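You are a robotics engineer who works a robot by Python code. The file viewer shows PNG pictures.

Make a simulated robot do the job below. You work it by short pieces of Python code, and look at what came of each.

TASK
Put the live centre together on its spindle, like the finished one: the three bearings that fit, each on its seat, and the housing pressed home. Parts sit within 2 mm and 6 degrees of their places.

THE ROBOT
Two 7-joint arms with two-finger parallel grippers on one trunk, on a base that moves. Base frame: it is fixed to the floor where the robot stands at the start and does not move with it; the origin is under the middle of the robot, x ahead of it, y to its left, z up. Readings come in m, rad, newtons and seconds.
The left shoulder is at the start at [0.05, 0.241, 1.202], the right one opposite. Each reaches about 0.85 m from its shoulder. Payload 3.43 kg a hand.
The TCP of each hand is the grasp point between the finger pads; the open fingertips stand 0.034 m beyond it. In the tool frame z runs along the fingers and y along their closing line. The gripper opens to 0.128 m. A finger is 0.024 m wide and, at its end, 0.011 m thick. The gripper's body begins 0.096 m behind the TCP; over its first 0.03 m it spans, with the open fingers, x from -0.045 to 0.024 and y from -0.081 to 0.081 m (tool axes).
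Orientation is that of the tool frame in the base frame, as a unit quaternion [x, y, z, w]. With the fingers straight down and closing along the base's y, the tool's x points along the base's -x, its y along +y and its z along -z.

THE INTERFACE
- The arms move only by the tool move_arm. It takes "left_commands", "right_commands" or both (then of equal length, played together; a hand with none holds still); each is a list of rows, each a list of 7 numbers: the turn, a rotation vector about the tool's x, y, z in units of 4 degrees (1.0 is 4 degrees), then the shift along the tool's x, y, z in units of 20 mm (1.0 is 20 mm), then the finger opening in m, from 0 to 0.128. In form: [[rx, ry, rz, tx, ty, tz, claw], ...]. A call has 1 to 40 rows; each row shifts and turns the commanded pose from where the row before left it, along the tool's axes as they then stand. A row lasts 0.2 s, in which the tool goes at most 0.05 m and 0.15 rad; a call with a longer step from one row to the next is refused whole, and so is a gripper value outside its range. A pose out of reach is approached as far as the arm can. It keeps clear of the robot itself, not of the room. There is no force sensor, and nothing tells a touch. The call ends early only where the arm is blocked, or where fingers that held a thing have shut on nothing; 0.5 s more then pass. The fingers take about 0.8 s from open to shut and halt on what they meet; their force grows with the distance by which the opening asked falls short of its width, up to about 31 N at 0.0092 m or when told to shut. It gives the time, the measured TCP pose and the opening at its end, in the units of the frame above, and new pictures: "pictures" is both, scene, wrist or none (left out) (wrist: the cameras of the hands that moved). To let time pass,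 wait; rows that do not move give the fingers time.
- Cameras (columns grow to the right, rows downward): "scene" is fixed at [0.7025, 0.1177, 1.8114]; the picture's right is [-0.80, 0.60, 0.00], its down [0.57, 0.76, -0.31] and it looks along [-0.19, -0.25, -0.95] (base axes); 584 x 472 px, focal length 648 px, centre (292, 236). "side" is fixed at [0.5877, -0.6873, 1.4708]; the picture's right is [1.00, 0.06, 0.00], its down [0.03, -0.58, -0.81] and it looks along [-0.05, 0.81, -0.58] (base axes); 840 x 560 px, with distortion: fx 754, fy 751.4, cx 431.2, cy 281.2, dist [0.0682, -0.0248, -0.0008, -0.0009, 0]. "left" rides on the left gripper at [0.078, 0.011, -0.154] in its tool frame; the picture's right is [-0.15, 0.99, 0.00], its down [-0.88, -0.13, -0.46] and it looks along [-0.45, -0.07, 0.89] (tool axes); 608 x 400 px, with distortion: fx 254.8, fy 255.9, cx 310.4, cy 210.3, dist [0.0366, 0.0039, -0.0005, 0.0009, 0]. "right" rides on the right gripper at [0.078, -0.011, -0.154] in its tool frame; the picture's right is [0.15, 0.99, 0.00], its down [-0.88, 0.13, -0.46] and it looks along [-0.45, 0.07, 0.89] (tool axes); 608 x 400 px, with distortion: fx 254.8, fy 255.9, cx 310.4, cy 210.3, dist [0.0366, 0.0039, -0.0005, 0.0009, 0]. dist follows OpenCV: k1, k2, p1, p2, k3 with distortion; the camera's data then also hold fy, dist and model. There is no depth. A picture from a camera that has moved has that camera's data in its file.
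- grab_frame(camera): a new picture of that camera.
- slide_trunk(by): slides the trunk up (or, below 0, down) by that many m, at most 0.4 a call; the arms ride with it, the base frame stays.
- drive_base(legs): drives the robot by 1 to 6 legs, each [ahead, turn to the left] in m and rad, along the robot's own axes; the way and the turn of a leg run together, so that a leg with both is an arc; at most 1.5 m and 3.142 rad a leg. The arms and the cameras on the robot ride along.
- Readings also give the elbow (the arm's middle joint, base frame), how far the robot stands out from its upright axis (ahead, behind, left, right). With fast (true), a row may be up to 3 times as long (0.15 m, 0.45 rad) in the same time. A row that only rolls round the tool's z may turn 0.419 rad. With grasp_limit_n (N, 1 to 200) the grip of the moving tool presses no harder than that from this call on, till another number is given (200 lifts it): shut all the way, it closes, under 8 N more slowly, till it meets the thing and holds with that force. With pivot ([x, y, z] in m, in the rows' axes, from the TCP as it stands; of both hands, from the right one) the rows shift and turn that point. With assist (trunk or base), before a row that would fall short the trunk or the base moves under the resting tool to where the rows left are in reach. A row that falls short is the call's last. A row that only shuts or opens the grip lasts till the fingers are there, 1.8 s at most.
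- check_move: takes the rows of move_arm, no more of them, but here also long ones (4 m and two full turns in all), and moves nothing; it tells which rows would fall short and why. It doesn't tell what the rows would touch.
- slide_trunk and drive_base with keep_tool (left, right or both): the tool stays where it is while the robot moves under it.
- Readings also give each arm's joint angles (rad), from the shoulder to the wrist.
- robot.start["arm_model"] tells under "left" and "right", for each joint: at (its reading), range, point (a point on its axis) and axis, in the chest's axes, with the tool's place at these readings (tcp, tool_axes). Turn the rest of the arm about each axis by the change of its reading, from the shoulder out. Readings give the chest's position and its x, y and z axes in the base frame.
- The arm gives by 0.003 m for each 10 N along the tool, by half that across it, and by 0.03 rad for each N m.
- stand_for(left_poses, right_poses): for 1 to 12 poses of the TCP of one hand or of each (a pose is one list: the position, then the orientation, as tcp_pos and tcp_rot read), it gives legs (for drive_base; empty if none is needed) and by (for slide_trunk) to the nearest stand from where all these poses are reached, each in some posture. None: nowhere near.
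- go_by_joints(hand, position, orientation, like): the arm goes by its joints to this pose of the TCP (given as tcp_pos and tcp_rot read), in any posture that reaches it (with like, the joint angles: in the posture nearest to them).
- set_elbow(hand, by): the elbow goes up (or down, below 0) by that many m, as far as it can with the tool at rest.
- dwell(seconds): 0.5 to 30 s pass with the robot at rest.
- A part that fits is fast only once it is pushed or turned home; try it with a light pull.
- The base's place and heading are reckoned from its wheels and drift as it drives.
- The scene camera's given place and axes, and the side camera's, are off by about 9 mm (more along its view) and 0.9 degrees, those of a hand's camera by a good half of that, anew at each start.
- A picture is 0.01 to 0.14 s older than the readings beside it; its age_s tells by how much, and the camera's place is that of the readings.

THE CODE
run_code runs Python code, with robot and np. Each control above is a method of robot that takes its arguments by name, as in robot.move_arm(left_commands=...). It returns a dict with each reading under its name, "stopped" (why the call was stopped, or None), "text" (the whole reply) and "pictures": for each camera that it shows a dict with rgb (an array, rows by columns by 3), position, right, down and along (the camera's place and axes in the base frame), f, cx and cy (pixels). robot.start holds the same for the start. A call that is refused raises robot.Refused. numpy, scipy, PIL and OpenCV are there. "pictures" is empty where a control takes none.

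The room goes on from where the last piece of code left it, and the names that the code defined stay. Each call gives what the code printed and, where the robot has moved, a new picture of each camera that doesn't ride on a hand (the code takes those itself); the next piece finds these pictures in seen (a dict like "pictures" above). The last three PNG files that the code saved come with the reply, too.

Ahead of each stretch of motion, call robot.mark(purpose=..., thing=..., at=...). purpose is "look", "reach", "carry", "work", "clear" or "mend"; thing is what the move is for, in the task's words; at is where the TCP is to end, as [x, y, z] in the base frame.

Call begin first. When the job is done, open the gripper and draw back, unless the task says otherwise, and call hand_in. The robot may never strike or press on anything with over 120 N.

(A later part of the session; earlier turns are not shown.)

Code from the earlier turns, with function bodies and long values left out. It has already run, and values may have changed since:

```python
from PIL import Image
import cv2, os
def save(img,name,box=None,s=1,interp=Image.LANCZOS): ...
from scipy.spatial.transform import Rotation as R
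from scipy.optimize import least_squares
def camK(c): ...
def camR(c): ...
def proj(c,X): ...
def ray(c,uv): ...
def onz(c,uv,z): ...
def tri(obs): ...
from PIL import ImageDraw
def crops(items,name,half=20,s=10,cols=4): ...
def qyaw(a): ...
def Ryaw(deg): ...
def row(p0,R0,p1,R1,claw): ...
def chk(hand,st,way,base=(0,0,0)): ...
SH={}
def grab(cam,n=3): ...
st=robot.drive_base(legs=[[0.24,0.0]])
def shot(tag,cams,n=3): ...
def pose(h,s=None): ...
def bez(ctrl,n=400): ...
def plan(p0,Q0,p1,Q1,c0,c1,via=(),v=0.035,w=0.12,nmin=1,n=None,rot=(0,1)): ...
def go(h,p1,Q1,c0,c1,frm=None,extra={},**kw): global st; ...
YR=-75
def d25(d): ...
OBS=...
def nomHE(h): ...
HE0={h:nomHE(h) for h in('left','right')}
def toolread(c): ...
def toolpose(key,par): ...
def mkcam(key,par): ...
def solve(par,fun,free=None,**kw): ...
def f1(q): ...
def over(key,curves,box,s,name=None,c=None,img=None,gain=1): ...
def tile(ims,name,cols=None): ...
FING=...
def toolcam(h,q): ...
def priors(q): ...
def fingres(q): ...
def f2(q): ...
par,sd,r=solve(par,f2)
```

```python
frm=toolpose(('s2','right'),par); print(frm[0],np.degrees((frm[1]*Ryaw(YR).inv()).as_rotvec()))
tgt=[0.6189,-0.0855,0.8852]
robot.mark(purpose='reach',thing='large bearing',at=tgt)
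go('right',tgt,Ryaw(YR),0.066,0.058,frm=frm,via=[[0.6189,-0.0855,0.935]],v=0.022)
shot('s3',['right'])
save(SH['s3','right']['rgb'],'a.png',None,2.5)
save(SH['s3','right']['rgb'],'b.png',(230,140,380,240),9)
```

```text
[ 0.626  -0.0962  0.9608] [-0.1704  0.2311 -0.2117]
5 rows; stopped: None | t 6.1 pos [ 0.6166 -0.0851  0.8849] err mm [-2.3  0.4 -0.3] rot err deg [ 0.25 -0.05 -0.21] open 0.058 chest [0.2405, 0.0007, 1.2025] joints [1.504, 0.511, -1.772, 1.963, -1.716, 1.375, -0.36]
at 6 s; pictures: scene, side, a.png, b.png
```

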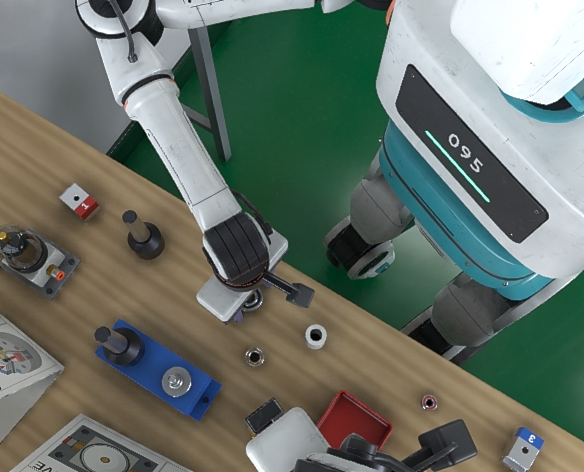

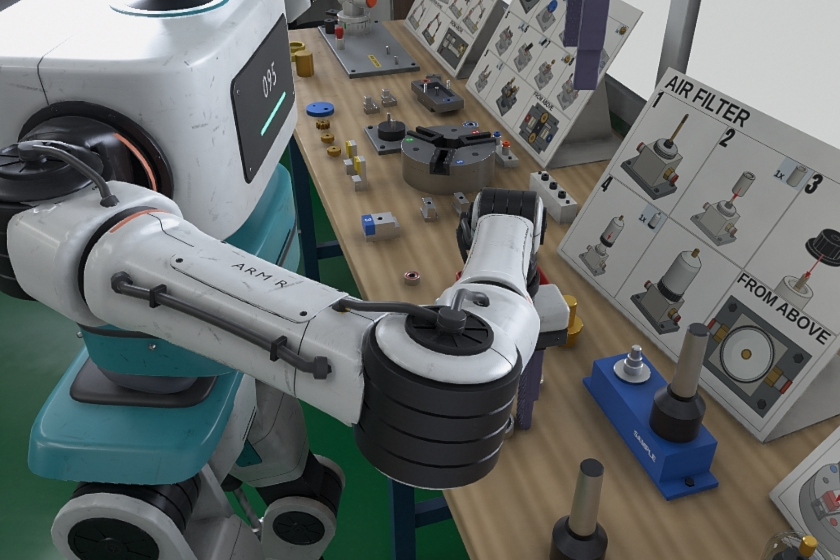

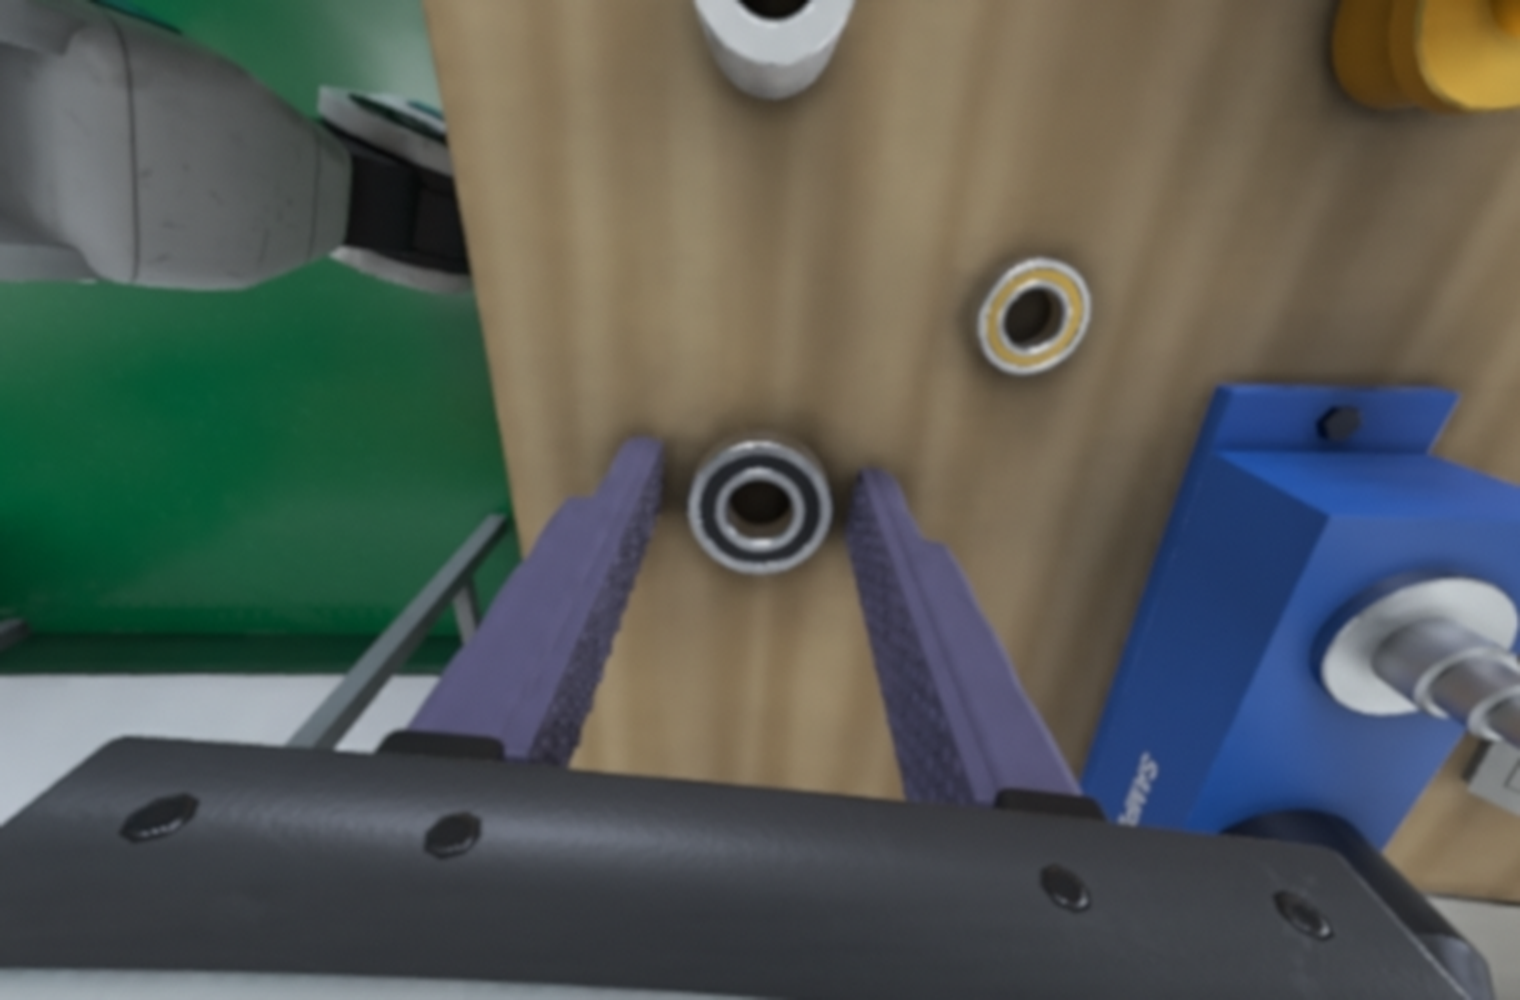

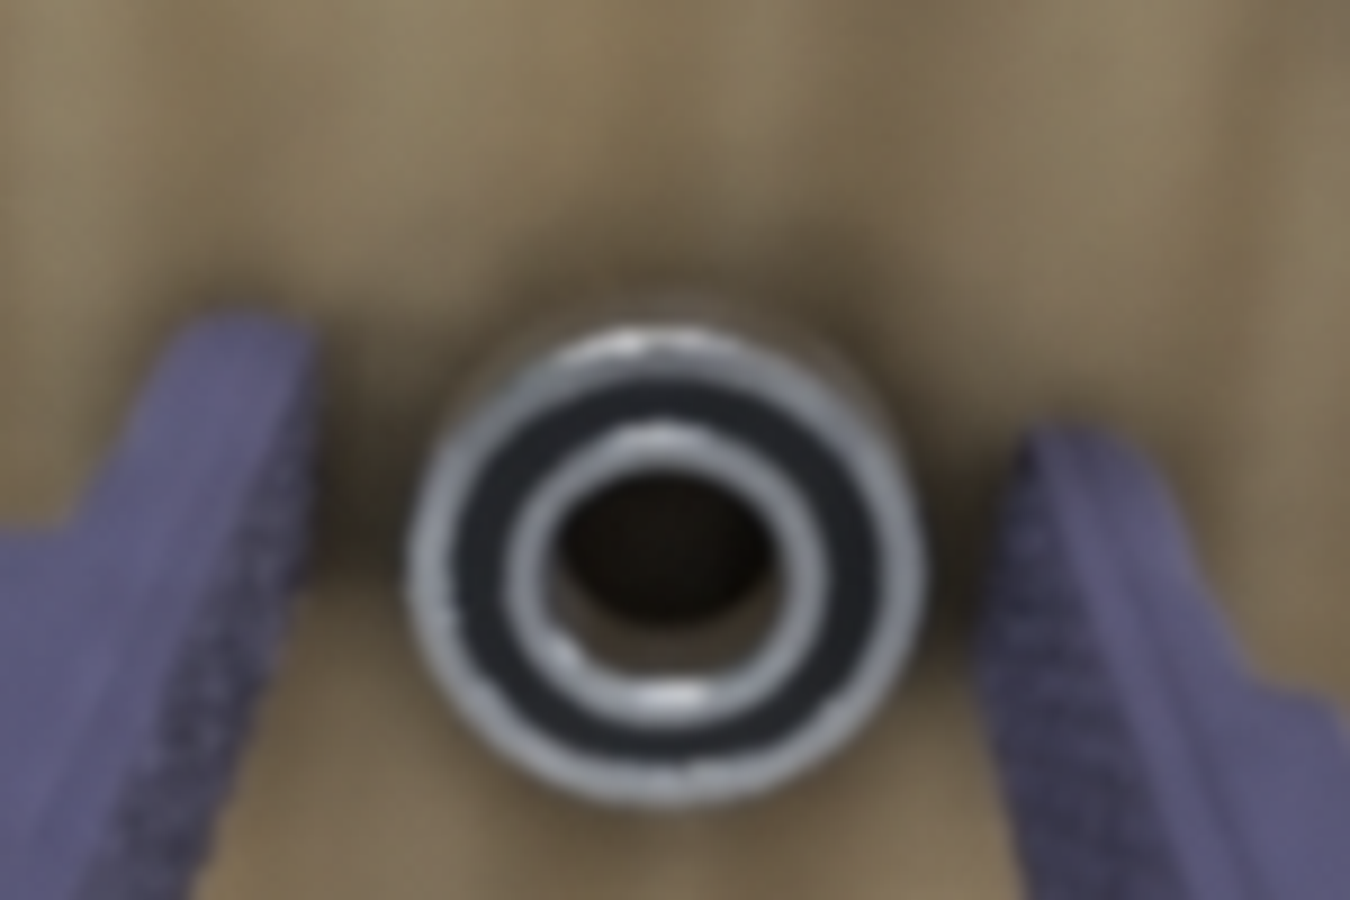

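```python
from scipy.ndimage import map_coordinates, gaussian_filter1d
def chan(key,kind):
    a=SH[key]['flt']
    if kind=='L': return a@np.array([.3,.55,.15])
    if kind=='R': return a[...,0]
    if kind=='blue': return a[...,2]-a[...,0]
    if kind=='B': return a[...,2]
    if kind=='red': return a[...,0]-a[...,1]
    if kind=='G': return a[...,1]
def samp(I,uv): return map_coordinates(I,[uv[...,1]-0.5,uv[...,0]-0.5],order=3,mode='nearest')
def circ(c,r,a0=0,a1=360,n=48):
    a=np.radians(np.linspace(a0,a1,n,endpoint=False)); return np.array(c)+r*np.c_[np.cos(a),np.sin(a),0*a]
def seg(a,b,n=20): return np.array(a)+np.linspace(0,1,n)[:,None]*(np.array(b)-np.array(a))
def findedge(I,uv,nrm,pol,win=2.0,thr=3):
    s=np.arange(-win-1.5,win+1.51,0.1); v=samp(I,uv[:,None]+s[None,:,None]*nrm[:,None])
    g=gaussian_filter1d(v,5,axis=1,order=1)*10; g=np.abs(g) if pol==0 else g*pol
    m=np.abs(s)<=win; gm=np.where(m,g,-1e9); i=gm.argmax(1); off=s[i]
    j=np.arange(len(i)); a,b,c_=g[j,i-1],g[j,i],g[j,i+1]; off=off+0.1*np.clip(0.5*(a-c_)/(a-2*b+c_-1e-9),-1,1)
    p=uv+off[:,None]*nrm; H,W=I.shape
    ok=(b>thr)&(np.abs(s[i])<win-0.11)&(p[:,0]>3)&(p[:,0]<W-3)&(p[:,1]>3)&(p[:,1]<H-3)
    return p,ok
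def circedge(I,c,ctr,r,pol,win=2.0,a0=0,a1=360,n=48,thr=3):
    X=circ(ctr,r,a0,a1,n); uv=proj(c,X); t=proj(c,circ(ctr,r,a0+.5,a1+.5,n))-uv; o=proj(c,circ(ctr,r*1.02,a0,a1,n))-uv
    nr=np.c_[t[:,1],-t[:,0]]; nr/=np.linalg.norm(nr,axis=1)[:,None]; nr*=np.sign((nr*o).sum(1))[:,None]
    return findedge(I,uv,nr,pol,win,thr)
def und(c,uv):
    K,d=camK(c); p=cv2.undistortPointsIter(np.array(uv,float).reshape(-1,1,2),K,d,None,None,(3,50,1e-9))[:,0]; return np.c_[p,np.ones(len(p))]
def back(c,N,z):
    v=N@np.array([c['right'],c['down'],c['along']]); t=(z-c['position'][2])/v[:,2]; return c['position']+v*t[:,None],t
def fitc(X):
    f=lambda p:(np.linalg.norm(X[:,:2]*1e3-p[:2],axis=1)-p[2])
    m=X[:,:2].mean(0)*1e3; r=least_squares(f,[m[0],m[1],np.linalg.norm(X[:,:2]*1e3-m,axis=1).mean()],loss='soft_l1',f_scale=0.12)
    return r.x[:2]/1e3,r.x[2]/1e3,np.median(np.abs(r.fun))
def ringfit(key,c,ctr,r,pol,kind='L',win=2.0,a0=0,a1=360,it=3,thr=3,pr=True,mask=None):
    I=chan(key,kind); ctr=np.array(ctr,float)
    for i in range(it):
        p,ok=circedge(I,c,ctr,r,pol,win if i==0 else min(win,1.3),a0,a1,thr=thr)
        if mask is not None: ok&=mask(p)
        N=und(c,p[ok]); X,_=back(c,N,ctr[2]); xy,r,e=fitc(X); ctr[:2]=xy
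    if pr: print(key,kind,pol,'ctr mm',np.round(ctr*1e3,2),'r %.2f'%(r*1e3),'n',ok.sum(),'mad %.2f'%e)
    return ctr,r,N
k=('s3','right'); par['v',k]=np.zeros(6)
OBS[k]=d25(dict(big=(760.5,510.5),thr=(1034.5,317),fl=(1418,648),bolt=(1340,424),c1=(1329,514)))
par,sd,r=solve(par,f2); print(r.cost)
for n in('big','thr','fl','stop','c1'): print(n,par['p',n],sd['p',n])
for k in [('s0','scene'),('s0','side'),('s1','left'),('s1','right'),('s2','right'),('s3','right')]:
    c=mkcam(k,par); ringfit(k,c,par['p','big'],0.0132,-1); ringfit(k,c,par['p','big'],0.0178,1)
    ringfit(k,c,par['p','thr'],0.0095,-1,'B',win=1.2); ringfit(k,c,par['p','thr'],0.012,1,'B',win=1.2)
    ringfit(k,c,par['p','fl'],0.020,-1,'R',thr=15)
p,Q=toolpose(k,par); print(p,np.degrees((Q*Ryaw(YR).inv()).as_rotvec()),Q.inv().apply(par['p','big']-p))
```

```text
111.03455183894624
big [ 0.6191 -0.0855  0.8612] [0.3956 0.4143 0.9471]
thr [ 0.6641 -0.0089  0.8584] [0.465  0.3674 0.9888]
fl [ 0.7712 -0.04    0.9038] [0.5698 0.4215 0.8818]
stop [ 0.7711 -0.04    0.937 ] [0.5691 0.422  0.8364]
c1 [ 0.7313 -0.0204  0.8982] [0.5892 0.4014 0.9157]
('s0', 'scene') L -1 ctr mm [619.41 -85.17 861.24] r 13.27 n 48 mad 0.32
('s0', 'scene') L 1 ctr mm [619.31 -85.6  861.24] r 17.60 n 47 mad 0.17
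('s0', 'scene') B -1 ctr mm [664.36  -8.32 858.38] r 9.53 n 48 mad 0.17
('s0', 'scene') B 1 ctr mm [664.3   -8.65 858.38] r 11.80 n 47 mad 0.26
('s0', 'scene') R -1 ctr mm [770.89 -39.66 903.85] r 20.20 n 48 mad 0.16
('s0', 'side') L -1 ctr mm [619.39 -85.45 861.24] r 13.22 n 48 mad 0.10
('s0', 'side') L 1 ctr mm [619.25 -85.19 861.24] r 17.78 n 48 mad 0.10
('s0', 'side') B -1 ctr mm [664.2   -8.69 858.38] r 9.73 n 40 mad 0.23
('s0', 'side') B 1 ctr mm [664.38  -8.42 858.38] r 12.05 n 48 mad 0.11
('s0', 'side') R -1 ctr mm [771.01 -40.   903.85] r 20.11 n 46 mad 0.15
('s1', 'left') L -1 ctr mm [619.76 -86.04 861.24] r 13.48 n 48 mad 0.16
('s1', 'left') L 1 ctr mm [619.78 -86.   861.24] r 17.47 n 48 mad 0.12
('s1', 'left') B -1 ctr mm [665.03  -8.79 858.38] r 10.17 n 18 mad 0.14
('s1', 'left') B 1 ctr mm [664.53  -9.27 858.38] r 11.60 n 19 mad 0.32
('s1', 'left') R -1 ctr mm [771.37 -40.36 903.85] r 20.33 n 43 mad 0.21
('s1', 'right') L -1 ctr mm [619.67 -85.31 861.24] r 13.59 n 48 mad 0.08
('s1', 'right') L 1 ctr mm [619.79 -85.28 861.24] r 17.34 n 48 mad 0.07
Traceback (most recent call last):
  File "code12", line 49, in <module>
    ringfit(k,c,par['p','thr'],0.0095,-1,'B',win=1.2); ringfit(k,c,par['p','thr'],0.012,1,'B',win=1.2)
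    ~~~~~~~^^^^^^^^^^^^^^^^^^^^^^^^^^^^^^^^^^^^^^^^^^
  File "code12", line 40, in ringfit
    N=und(c,p[ok]); X,_=back(c,N,ctr[2]); xy,r,e=fitc(X); ctr[:2]=xy
  File "code12", line 28, in und
    K,d=camK(c); p=cv2.undistortPointsIter(np.array(uv,float).reshape(-1,1,2),K,d,None,None,(3,50,1e-9))[:,0]; return np.c_[p,np.ones(len(p))]
                   ~~~~~~~~~~~~~~~~~~~~~~~^^^^^^^^^^^^^^^^^^^^^^^^^^^^^^^^^^^^^^^^^^^^^^^^^^^^^^^^^^^^^^
cv2.error: OpenCV(4.12.0) /io/opencv/modules/calib3d/src/undistort.dispatch.cpp:347: error: (-215:Assertion failed) CV_IS_MAT(_src) && CV_IS_MAT(_dst) && (_src->rows == 1 || _src->cols == 1) && (_dst->rows == 1 || _dst->cols == 1) && _src->cols + _src->rows - 1 == _dst->rows + _dst->cols - 1 && (CV_MAT_TYPE(_src->type) == CV_32FC2 || CV_MAT_TYPE(_src->type) == CV_64FC2) && (CV_MAT_TYPE(_dst->type) == CV_32FC2 || CV_MAT_TYPE(_dst->type) == CV_64FC2) in function 'cvUndistortPointsInternal'
at 6 s; pictures: none, as the robot has not moved
```

```python
for k in [('s2','right'),('s3','right')]:
    c=mkcam(k,par); ringfit(k,c,par['p','big'],0.0132,-1); b=ringfit(k,c,par['p','big'],0.0178,1)
    ringfit(k,c,par['p','thr'],0.0095,-1,'B',win=1.5); ringfit(k,c,par['p','thr'],0.012,1,'B',win=1.5)
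    ringfit(k,c,par['p','fl'],0.020,-1,'R',thr=15,a0=40,a1=320)
p,Q=toolpose(k,par); print(p,np.degrees((Q*Ryaw(YR).inv()).as_rotvec()),Q.inv().apply(b[0]-p))
print(toolread(SH[k])[0])
```

```text
('s2', 'right') L -1 ctr mm [619.66 -86.21 861.24] r 13.39 n 48 mad 0.19
('s2', 'right') L 1 ctr mm [619.71 -86.3  861.24] r 17.57 n 48 mad 0.05
('s2', 'right') B -1 ctr mm [664.75  -9.42 858.38] r 9.59 n 48 mad 0.16
('s2', 'right') B 1 ctr mm [664.81  -9.42 858.38] r 11.96 n 48 mad 0.10
('s2', 'right') R -1 ctr mm [771.59 -40.94 903.85] r 20.03 n 48 mad 0.17
('s3', 'right') L -1 ctr mm [619.25 -85.93 861.24] r 13.22 n 48 mad 0.11
('s3', 'right') L 1 ctr mm [619.24 -85.9  861.24] r 17.60 n 48 mad 0.08
('s3', 'right') B -1 ctr mm [664.08  -9.16 858.38] r 9.45 n 48 mad 0.16
('s3', 'right') B 1 ctr mm [664.18  -9.09 858.38] r 12.12 n 48 mad 0.12
('s3', 'right') R -1 ctr mm [770.85 -40.51 903.85] r 19.99 n 43 mad 0.10
[ 0.6178 -0.0848  0.8838] [ 0.2355 -0.0484 -0.1565] [-0.0015  0.0011  0.0226]
[ 0.6198 -0.0849  0.883 ]
at 6 s; pictures: none, as the robot has not moved
```

```python
def grip(h,o,**kw):
    global st
    st=robot.move_arm(**{h+'_commands':[[0,0,0,0,0,0,o]]},**kw); print('stopped',st['stopped'],'t',st['t'],pose(h)[0],st[h+'_opening'])
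grip('right',0.0)
shot('s4',['right'])
k=('s4','right'); par['v',k]=np.zeros(6); c=mkcam(('s3','right'),par)
ringfit(k,c,par['p','big'],0.0132,-1); b=ringfit(k,c,par['p','big'],0.0178,1)
ringfit(k,c,par['p','thr'],0.0095,-1,'B',win=1.5); ringfit(k,c,par['p','thr'],0.012,1,'B',win=1.5)
ringfit(k,c,par['p','fl'],0.020,-1,'R',thr=15,a0=40,a1=320)
print(toolread(SH[k])[0])
save(SH[k]['rgb'],'b.png',(230,140,380,240),9)
```

```text
stopped None t 7.3 [ 0.617  -0.0853  0.885 ] 0.0404
('s4', 'right') L -1 ctr mm [618.02 -85.66 861.24] r 13.24 n 48 mad 0.08
('s4', 'right') L 1 ctr mm [617.92 -85.66 861.24] r 17.56 n 48 mad 0.07
('s4', 'right') B -1 ctr mm [663.95  -9.21 858.38] r 9.42 n 48 mad 0.16
('s4', 'right') B 1 ctr mm [664.12  -9.11 858.38] r 12.11 n 48 mad 0.10
('s4', 'right') R -1 ctr mm [769.76 -41.19 903.85] r 19.83 n 48 mad 0.14
[ 0.6189 -0.0854  0.8834]
at 7 s; pictures: scene, side, b.png
```

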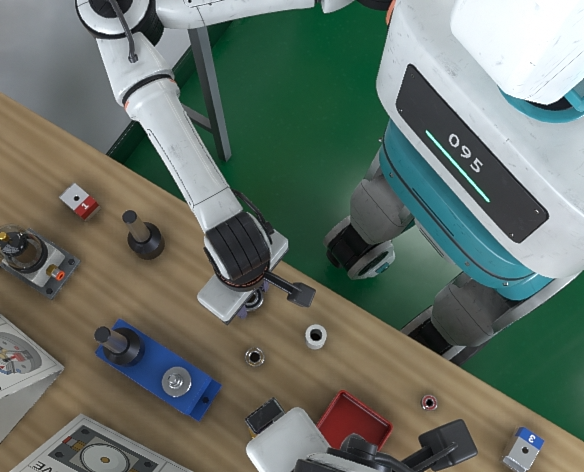

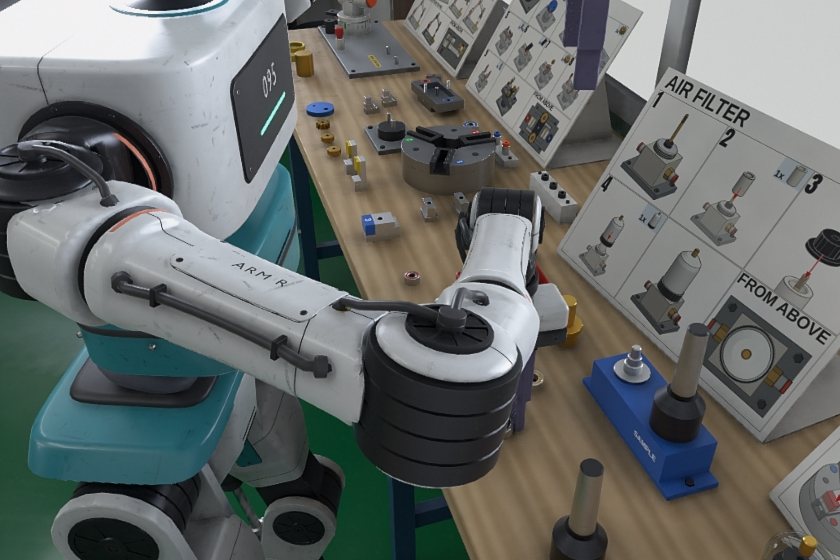

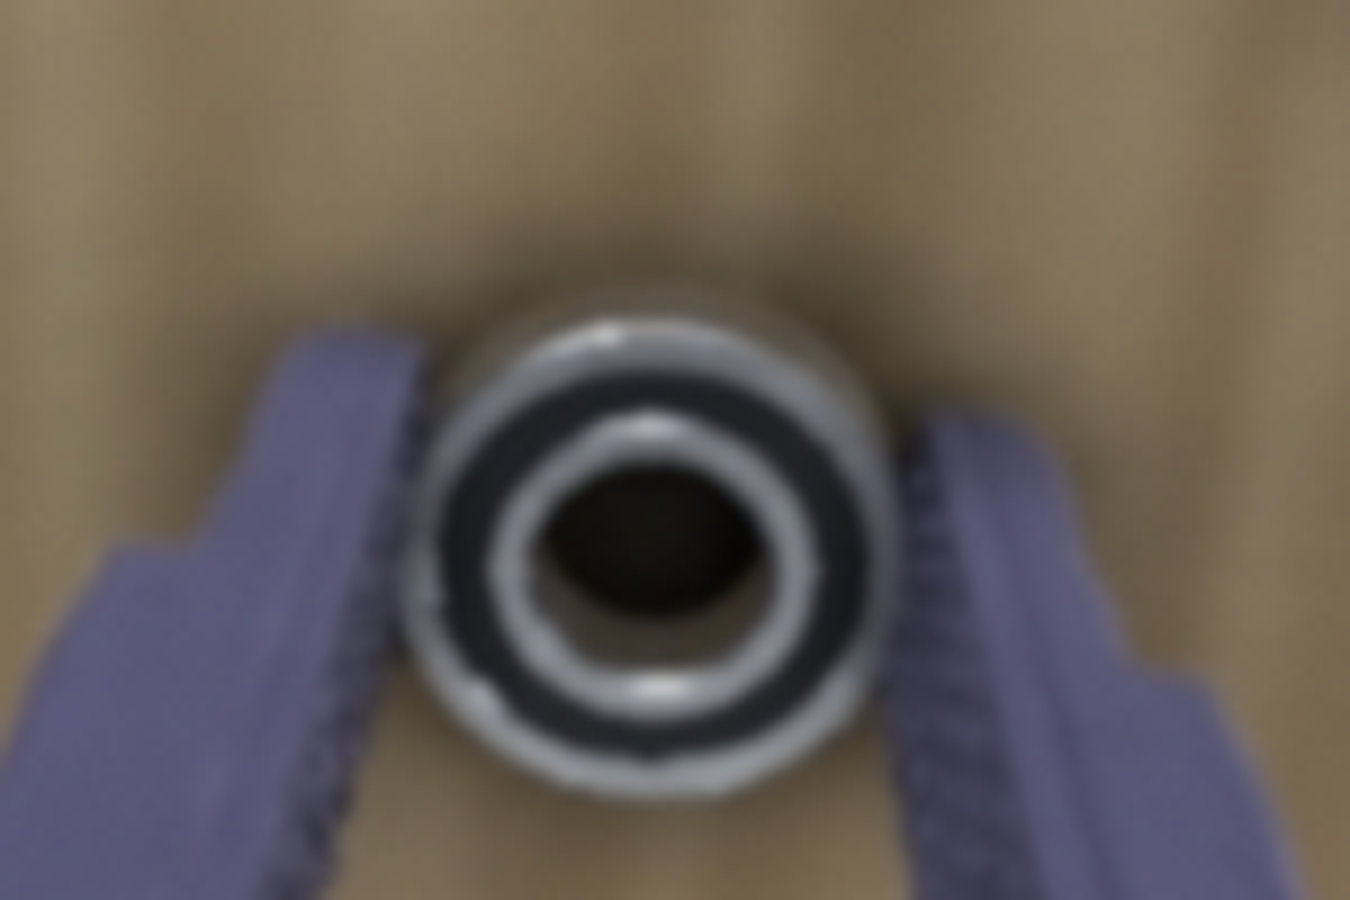

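```python
frm=(np.array([0.6181,-0.0851,0.8842]),R.from_rotvec(np.radians([0.1,-0.03,-0.1]))*Ryaw(YR))
SP=np.array([0.7711,-0.0403])
off=Ryaw(YR).apply([-0.0009,-0.0001,0])
robot.mark(purpose='carry',thing='large bearing',at=[0.771,-0.0395,0.939])
tgt=[SP[0]-off[0],SP[1]-off[1],0.992]
go('right',tgt,Ryaw(YR),0,0,frm=frm,via=[[0.618,-0.085,0.975],[0.68,-0.067,1.01]],v=0.032)
shot('s5',['right','left','side','scene'])
save(SH['s5','right']['rgb'],'a.png',None,2.5)
save(SH['s5','right']['rgb'],'b.png',(230,110,380,250),8)
```

```text
10 rows; stopped: stopped in row 10 (right hand): the held thing left the tool; the commanded pose is now the measured one | t 9.6 pos [ 0.7677 -0.0383  0.9946] err mm [-3.3  1.1  2.6] rot err deg [ 0.11 -0.23  0.21] open 0.0 chest [0.2406, 0.0009, 1.2025] joints [1.651, 0.209, -1.606, 1.243, -1.492, 1.578, -0.808]
at 10 s; pictures: scene, side, a.png, b.png
```

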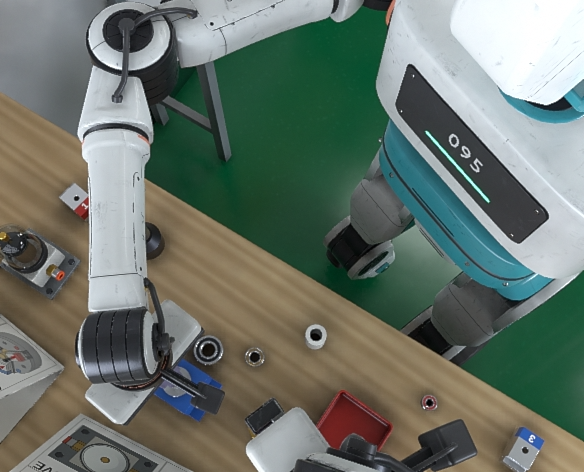

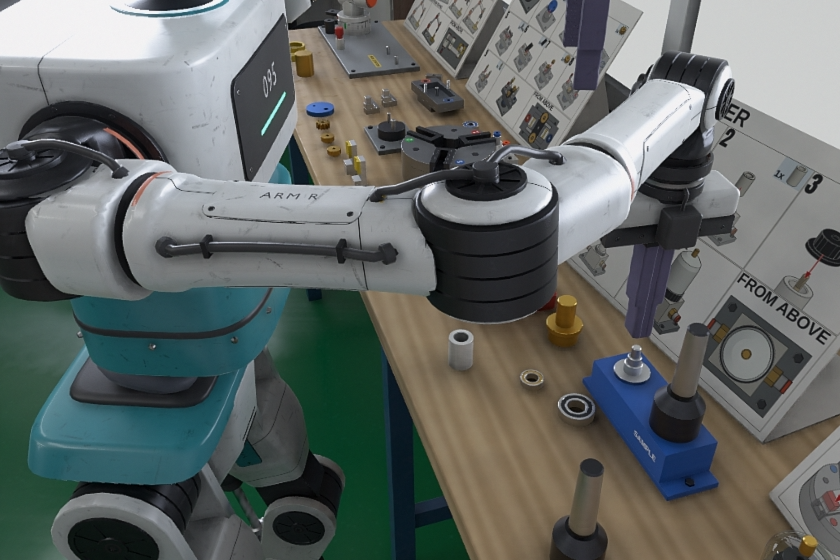

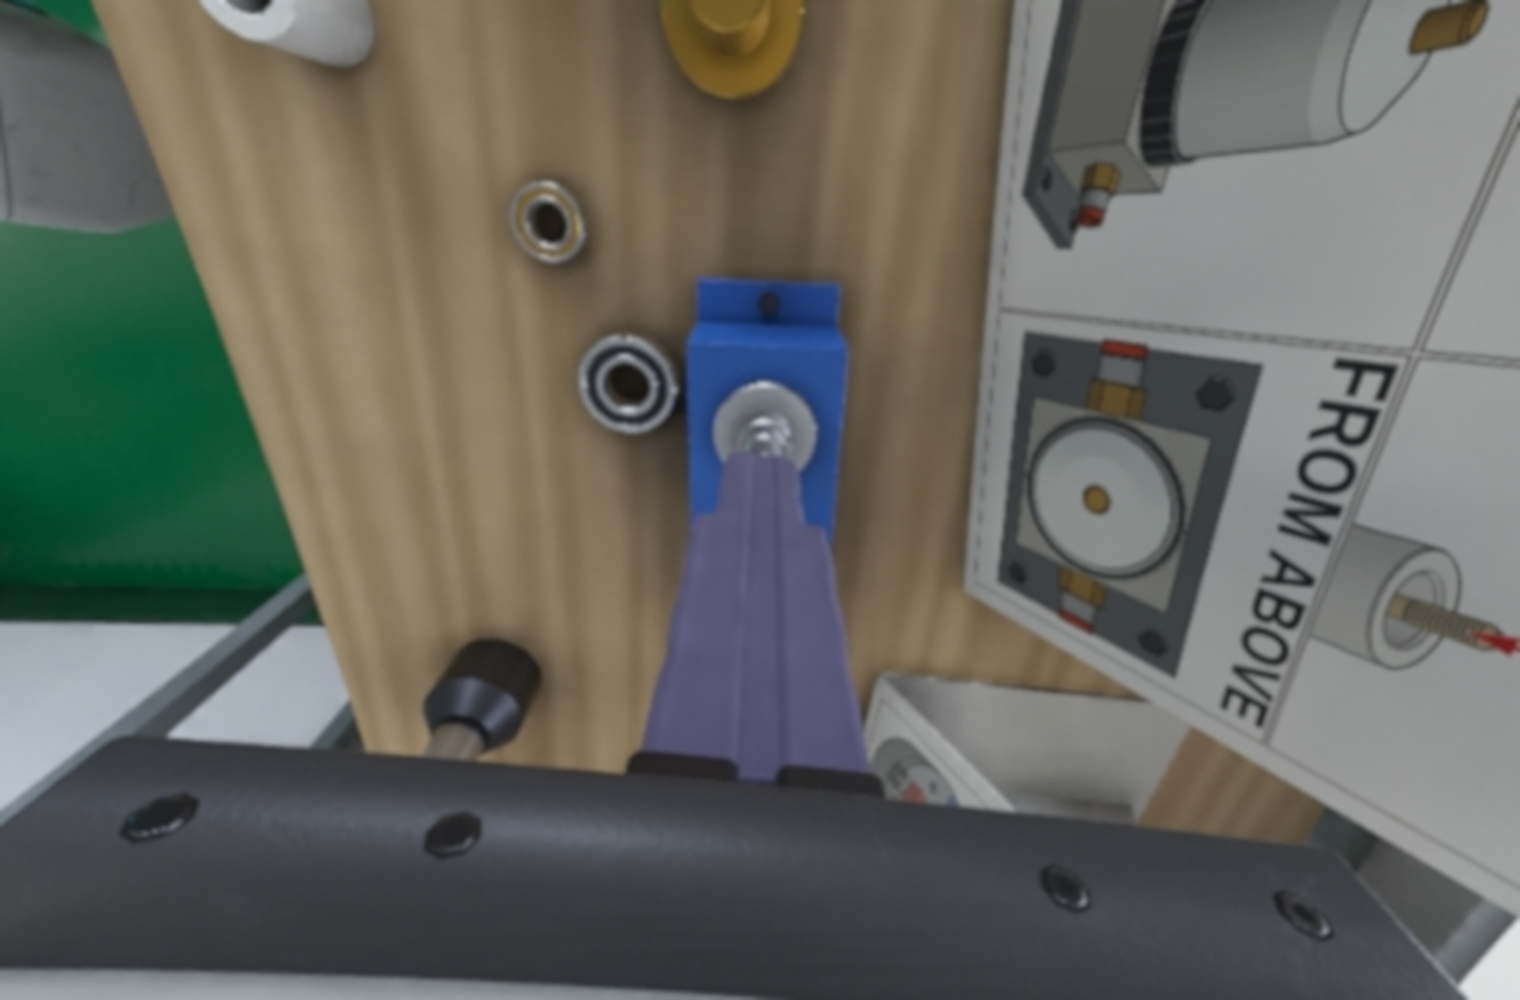

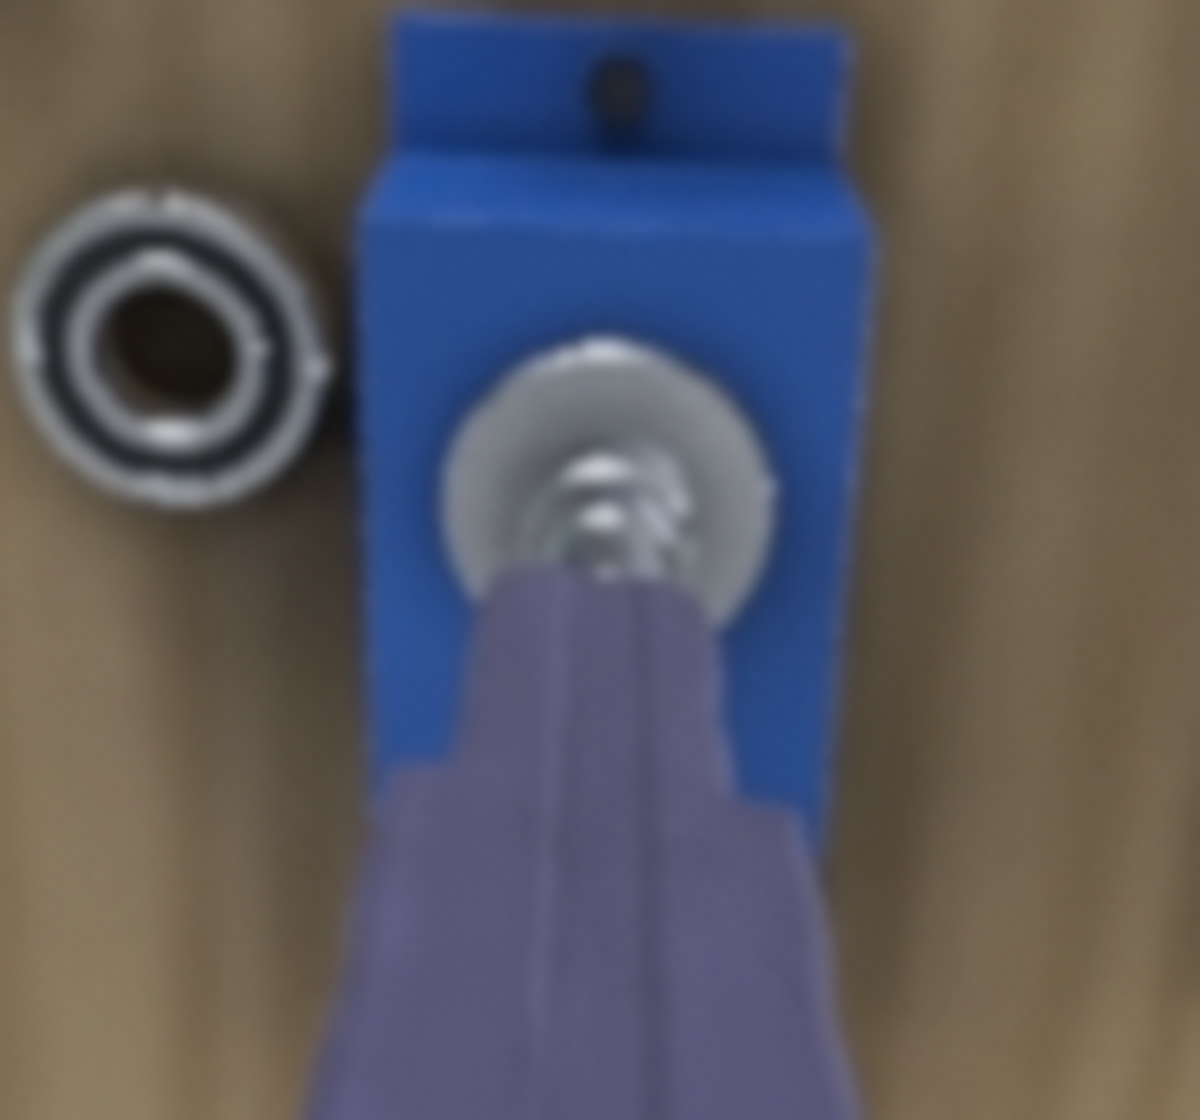

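```python
print(st['text'])
A=SH['s3','right']; B=SH['s4','right']
d=np.clip(128+3*(B['flt']-A['flt']),0,255).astype(np.uint8); save(d,'a.png',None,2.5)
def shift(A,B,u,v,h=12):
    a=A['flt']; b=B['flt']; yy,xx=np.mgrid[v-h:v+h,u-h:u+h]
    def f(p): return np.concatenate([(map_coordinates(b[max(0,v-h-8):v+h+8,max(0,u-h-8):u+h+8,i],[yy-max(0,v-h-8)+p[1],xx-max(0,u-h-8)+p[0]],order=3,mode='nearest')*(1+p[2])+p[3]-a[yy,xx,i]).ravel() for i in range(3)])
    return least_squares(f,[0,0,0,0],loss='soft_l1',f_scale=4).x[:2]
for n,(u,v,h) in dict(thr=(414,127,26),bolt=(536,170,12),c0=(488,156,12),c0b=(580,160,12),c1=(531,206,14),fl=(545,275,16),text=(455,315,14),white=(308,28,18),brass=(550,35,20),knee=(135,42,16),leg=(195,212,14),big=(304,204,22),screw=(181,333,14)).items():
    print(n,shift(A,B,u,v,h))
tile([over(('s3','right'),[],(200,150,420,330),3.4,c=c),over(('s4','right'),[],(200,150,420,330),3.4,c=c),over(('s5','right'),[],(200,150,420,330),3.4,c=c),over(('s5','side'),[],(540,230,720,430),3.4,c=c)],'b.png',2)
```

```text
t: 9.6
left_tcp_pos: [0.7006, 0.1648, 1.2146]
left_tcp_rot: [-0.001, 1.0, 0.0, 0.0]
left_opening: 0.1282
left_joint angles: [2.161, 0.55, -1.639, 1.442, -1.093, 1.866, -2.194]
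left_elbow: [0.5162, 0.3894, 1.3523]
right_tcp_pos: [0.7677, -0.0383, 0.9946]
right_tcp_rot: [0.607, 0.794, 0.002, 0.001]
right_opening: 0.0
right_joint angles: [1.651, 0.209, -1.606, 1.243, -1.492, 1.578, -0.808]
right_elbow: [0.5967, -0.2845, 1.2253]
right joints allow a turn about the tool's z of: [3.84, -2.094]
trunk travel left (down, up): [-0.374, 0.027]
robot x, y, heading: [0.2403, 0.0019, -0.004]
stands out: [0.597, 0.28, 0.45, 0.348]
chest position: [0.2406, 0.0009, 1.2025]
chest axes: [[1.0, -0.0015, -0.0001], [0.0015, 1.0, -0.0001], [0.0001, 0.0001, 1.0]]
stopped in row 10 (right hand): the held thing left the tool; the commanded pose is now the measured one
thr [-0.0844 -0.0204]
bolt [-1.2254  0.4411]
c0 [-0.9065  0.2231]
c0b [-1.6296  0.3867]
c1 [-0.433   0.6262]
fl [-2.1295 -0.0158]
text [-2.0884 -0.6154]
white [ 0.5176 -1.2238]
brass [0.0243 1.4077]
knee [-1.564  -3.2542]
leg [-1.0683 -2.5888]
big [-1.3857 -0.9137]
screw [-0.0008  0.0134]
at 10 s; pictures: a.png, b.png
```

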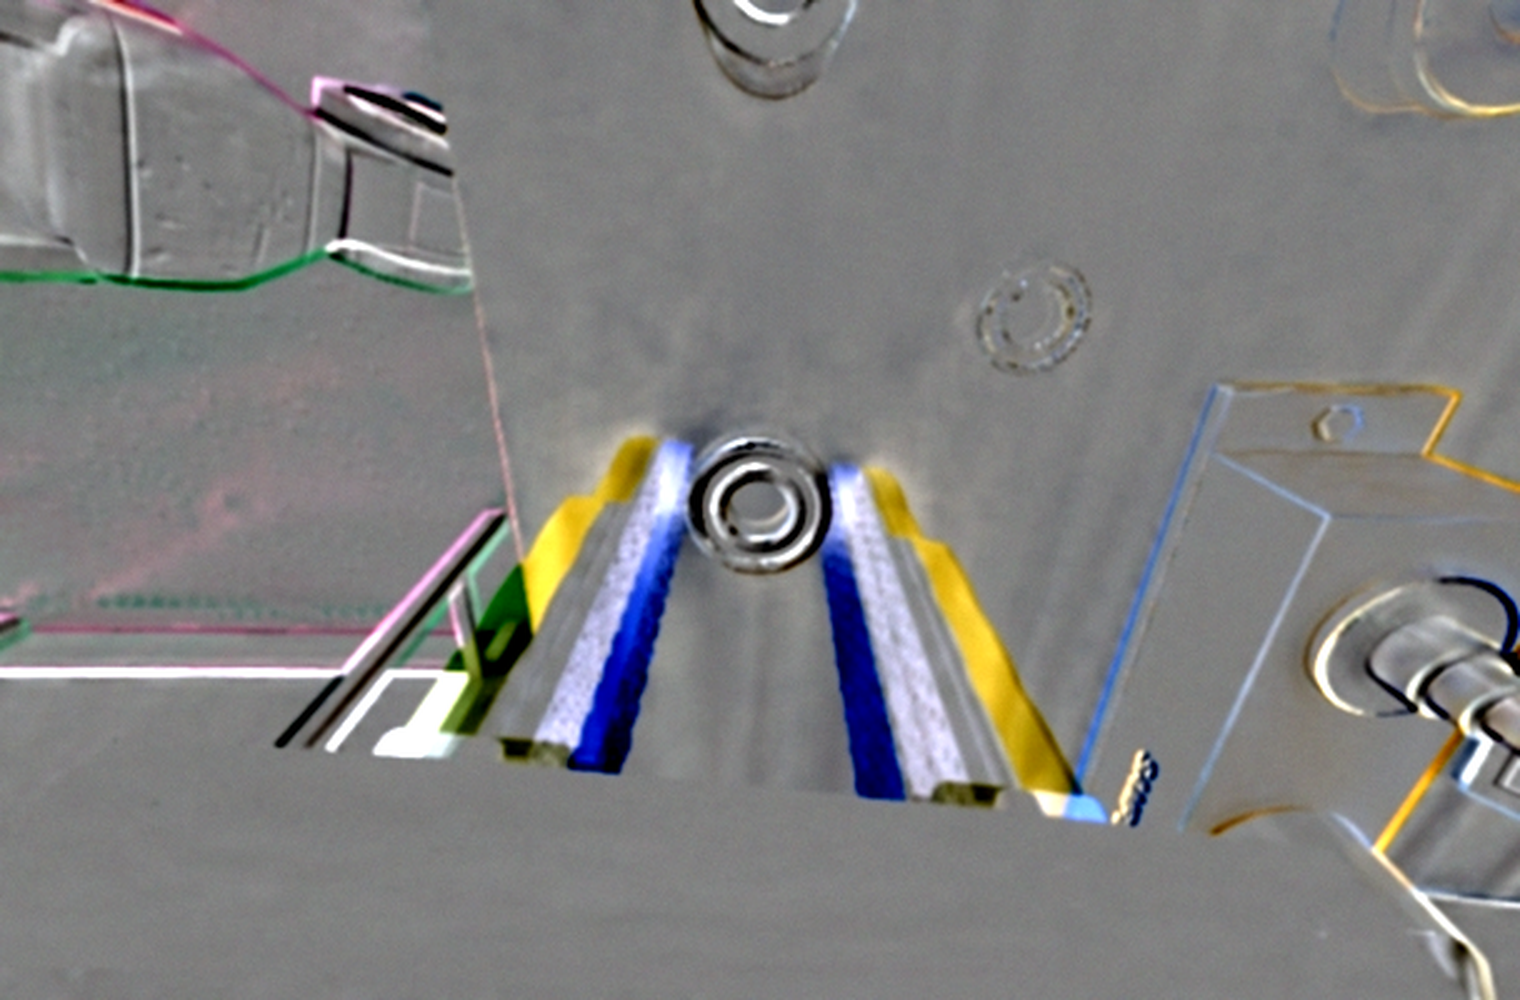

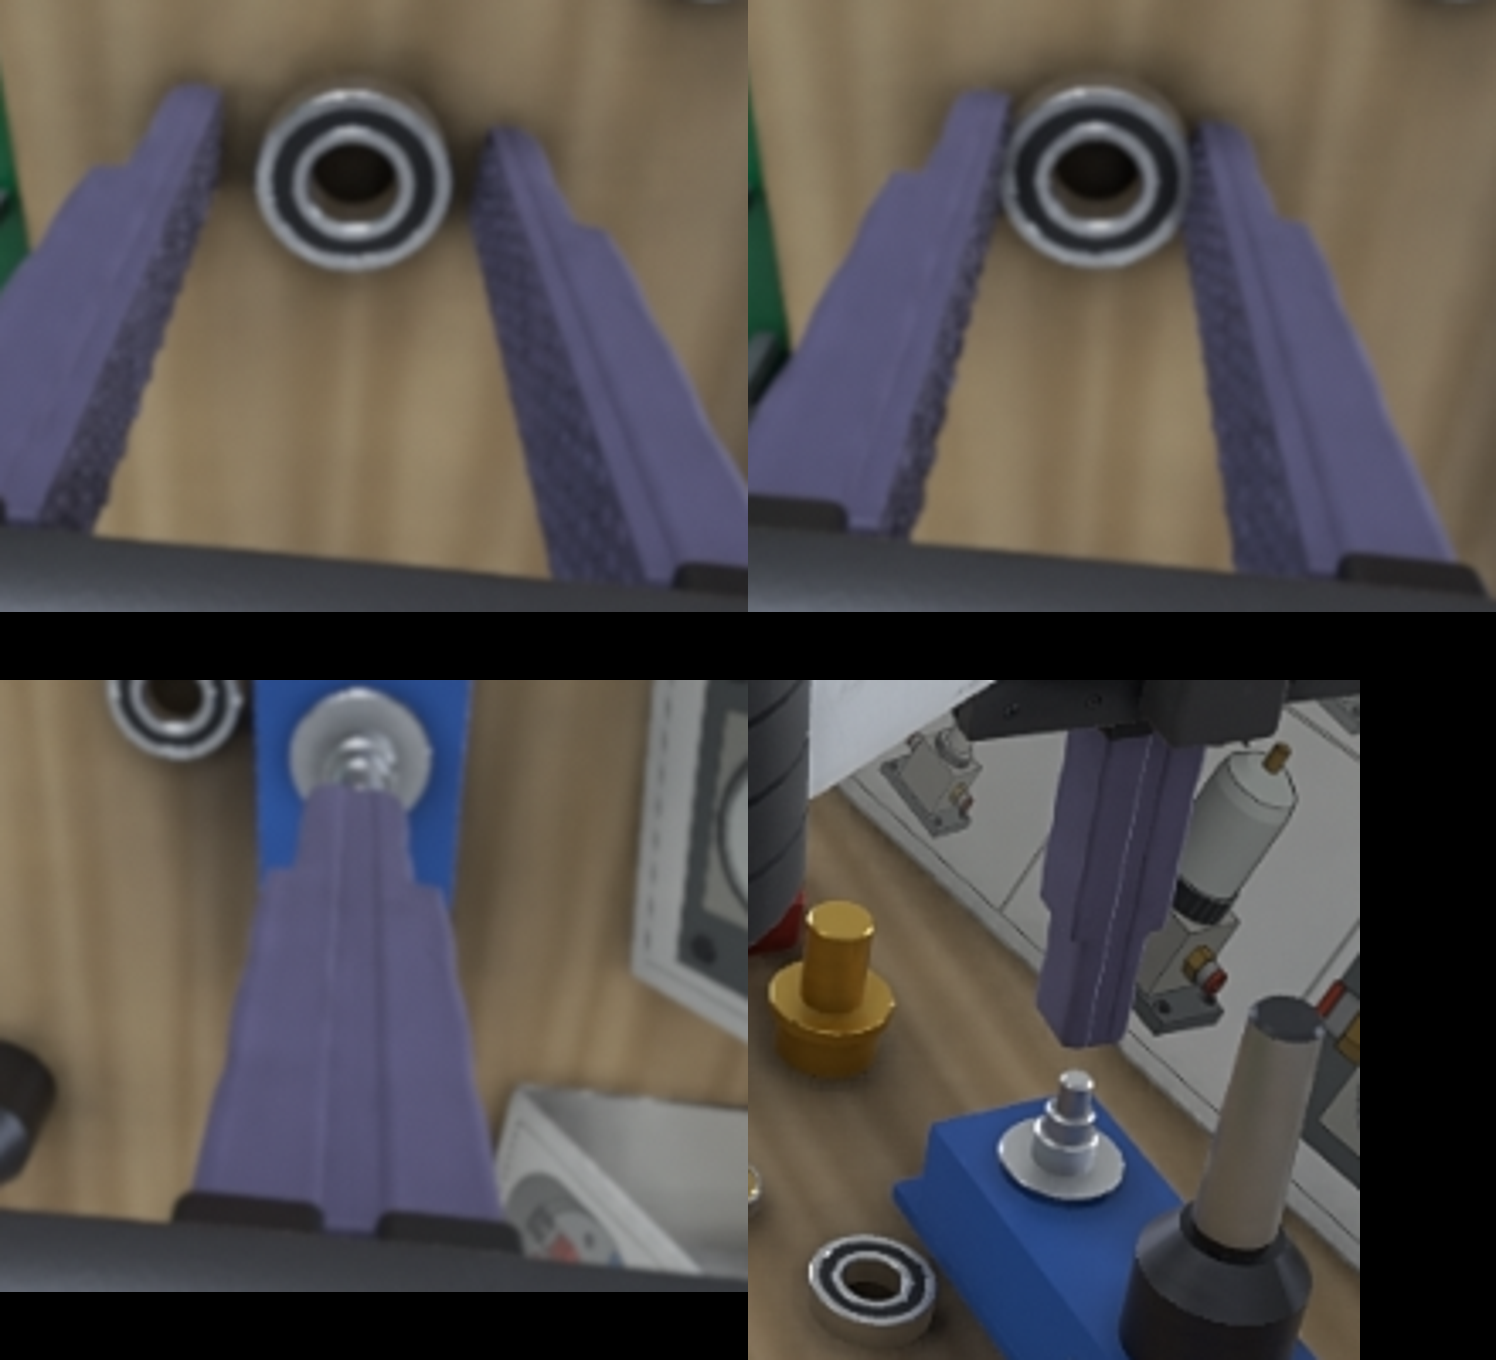

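```python
for t in('s3','s4','s5'):
    s_=SH[t,'right']; p,Q=pose('right',s_['st']); p2,Q2=toolread(s_)
    print(t,p,np.degrees((Q*Ryaw(YR).inv()).as_rotvec()),p2,np.degrees((Q2*Ryaw(YR).inv()).as_rotvec()),s_['st']['right_joint angles'],s_['st']['chest position'],s_['st']['chest axes'])
c3=mkcam(('s3','right'),par)
F=dict(thr=(414,127,26,0.858),bolt=(536,170,12,0.857),c0=(488,156,12,0.855),c0b=(580,160,12,0.855),fl=(545,275,16,0.904),text=(455,315,14,0.875),white=(308,28,18,0.885),brass=(550,35,20,0.87),knee=(135,42,16,0.45),leg=(195,212,14,0.1))
X=np.array([onz(c3,(u,v),z) for u,v,h,z in F.values()]); U=np.array([np.array([u,v])+shift(A,B,u,v,h) for u,v,h,z in F.values()])
def f(d):
    q=dict(par); q['v',('s3','right')]=par['v',('s3','right')]+d*1e-3
    return (proj(mkcam(('s3','right'),q),X)-U).ravel()
r=least_squares(f,np.zeros(6)); print(r.x,np.round(r.fun,2)); 
print('in tool axes',Ryaw(YR).inv().apply(r.x[:3]),Ryaw(YR).inv().apply(r.x[3:]))
q=dict(par); q['v',('s3','right')]=par['v',('s3','right')]+r.x*1e-3; c4=mkcam(('s3','right'),q)
ringfit(('s4','right'),c4,par['p','big'],0.0132,-1); b=ringfit(('s4','right'),c4,par['p','big'],0.0178,1)
```

```text
s3 [ 0.6166 -0.0851  0.8849] [ 0.2517 -0.0486 -0.2071] [ 0.6198 -0.0849  0.883 ] [ 0.266   0.0185 -0.2167] [1.504, 0.511, -1.772, 1.963, -1.716, 1.375, -0.36] [0.2405, 0.0007, 1.2025] [[1.0, -0.0015, 0.0], [0.0015, 1.0, 0.0001], [0.0, -0.0001, 1.0]]
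s4 [ 0.617  -0.0853  0.885 ] [-0.0275 -0.4125  0.2054] [ 0.6189 -0.0854  0.8834] [ 0.0296 -0.3376  0.1448] [1.506, 0.51, -1.773, 1.967, -1.721, 1.377, -0.361] [0.2405, 0.0008, 1.2025] [[1.0, -0.0015, 0.0], [0.0015, 1.0, 0.0], [0.0, 0.0, 1.0]]
s5 [ 0.7677 -0.0383  0.9946] [ 0.1121 -0.2306  0.2054] [ 0.7696 -0.0399  0.9936] [ 0.0868 -0.0884  0.3528] [1.651, 0.209, -1.606, 1.243, -1.492, 1.578, -0.808] [0.2406, 0.0009, 1.2025] [[1.0, -0.0015, -0.0001], [0.0015, 1.0, -0.0001], [0.0001, 0.0001, 1.0]]
[ 0.4529 -0.1566  0.3501 -5.1921 -4.0203  6.144 ] [-0.11 -0.08 -0.06  0.05  0.12  0.04  0.05  0.38 -0.33  0.04  0.05 -0.22  0.05  0.32  0.15 -0.53  0.13 -0.2  -0.17  0.57]
in tool axes [-0.2685  0.3969 -0.3501] [-2.5395 -6.0557 -6.144 ]
('s4', 'right') L -1 ctr mm [618.64 -86.11 861.24] r 13.29 n 48 mad 0.09
('s4', 'right') L 1 ctr mm [618.53 -86.1  861.24] r 17.62 n 48 mad 0.08
at 10 s; pictures: none, as the robot has not moved
```

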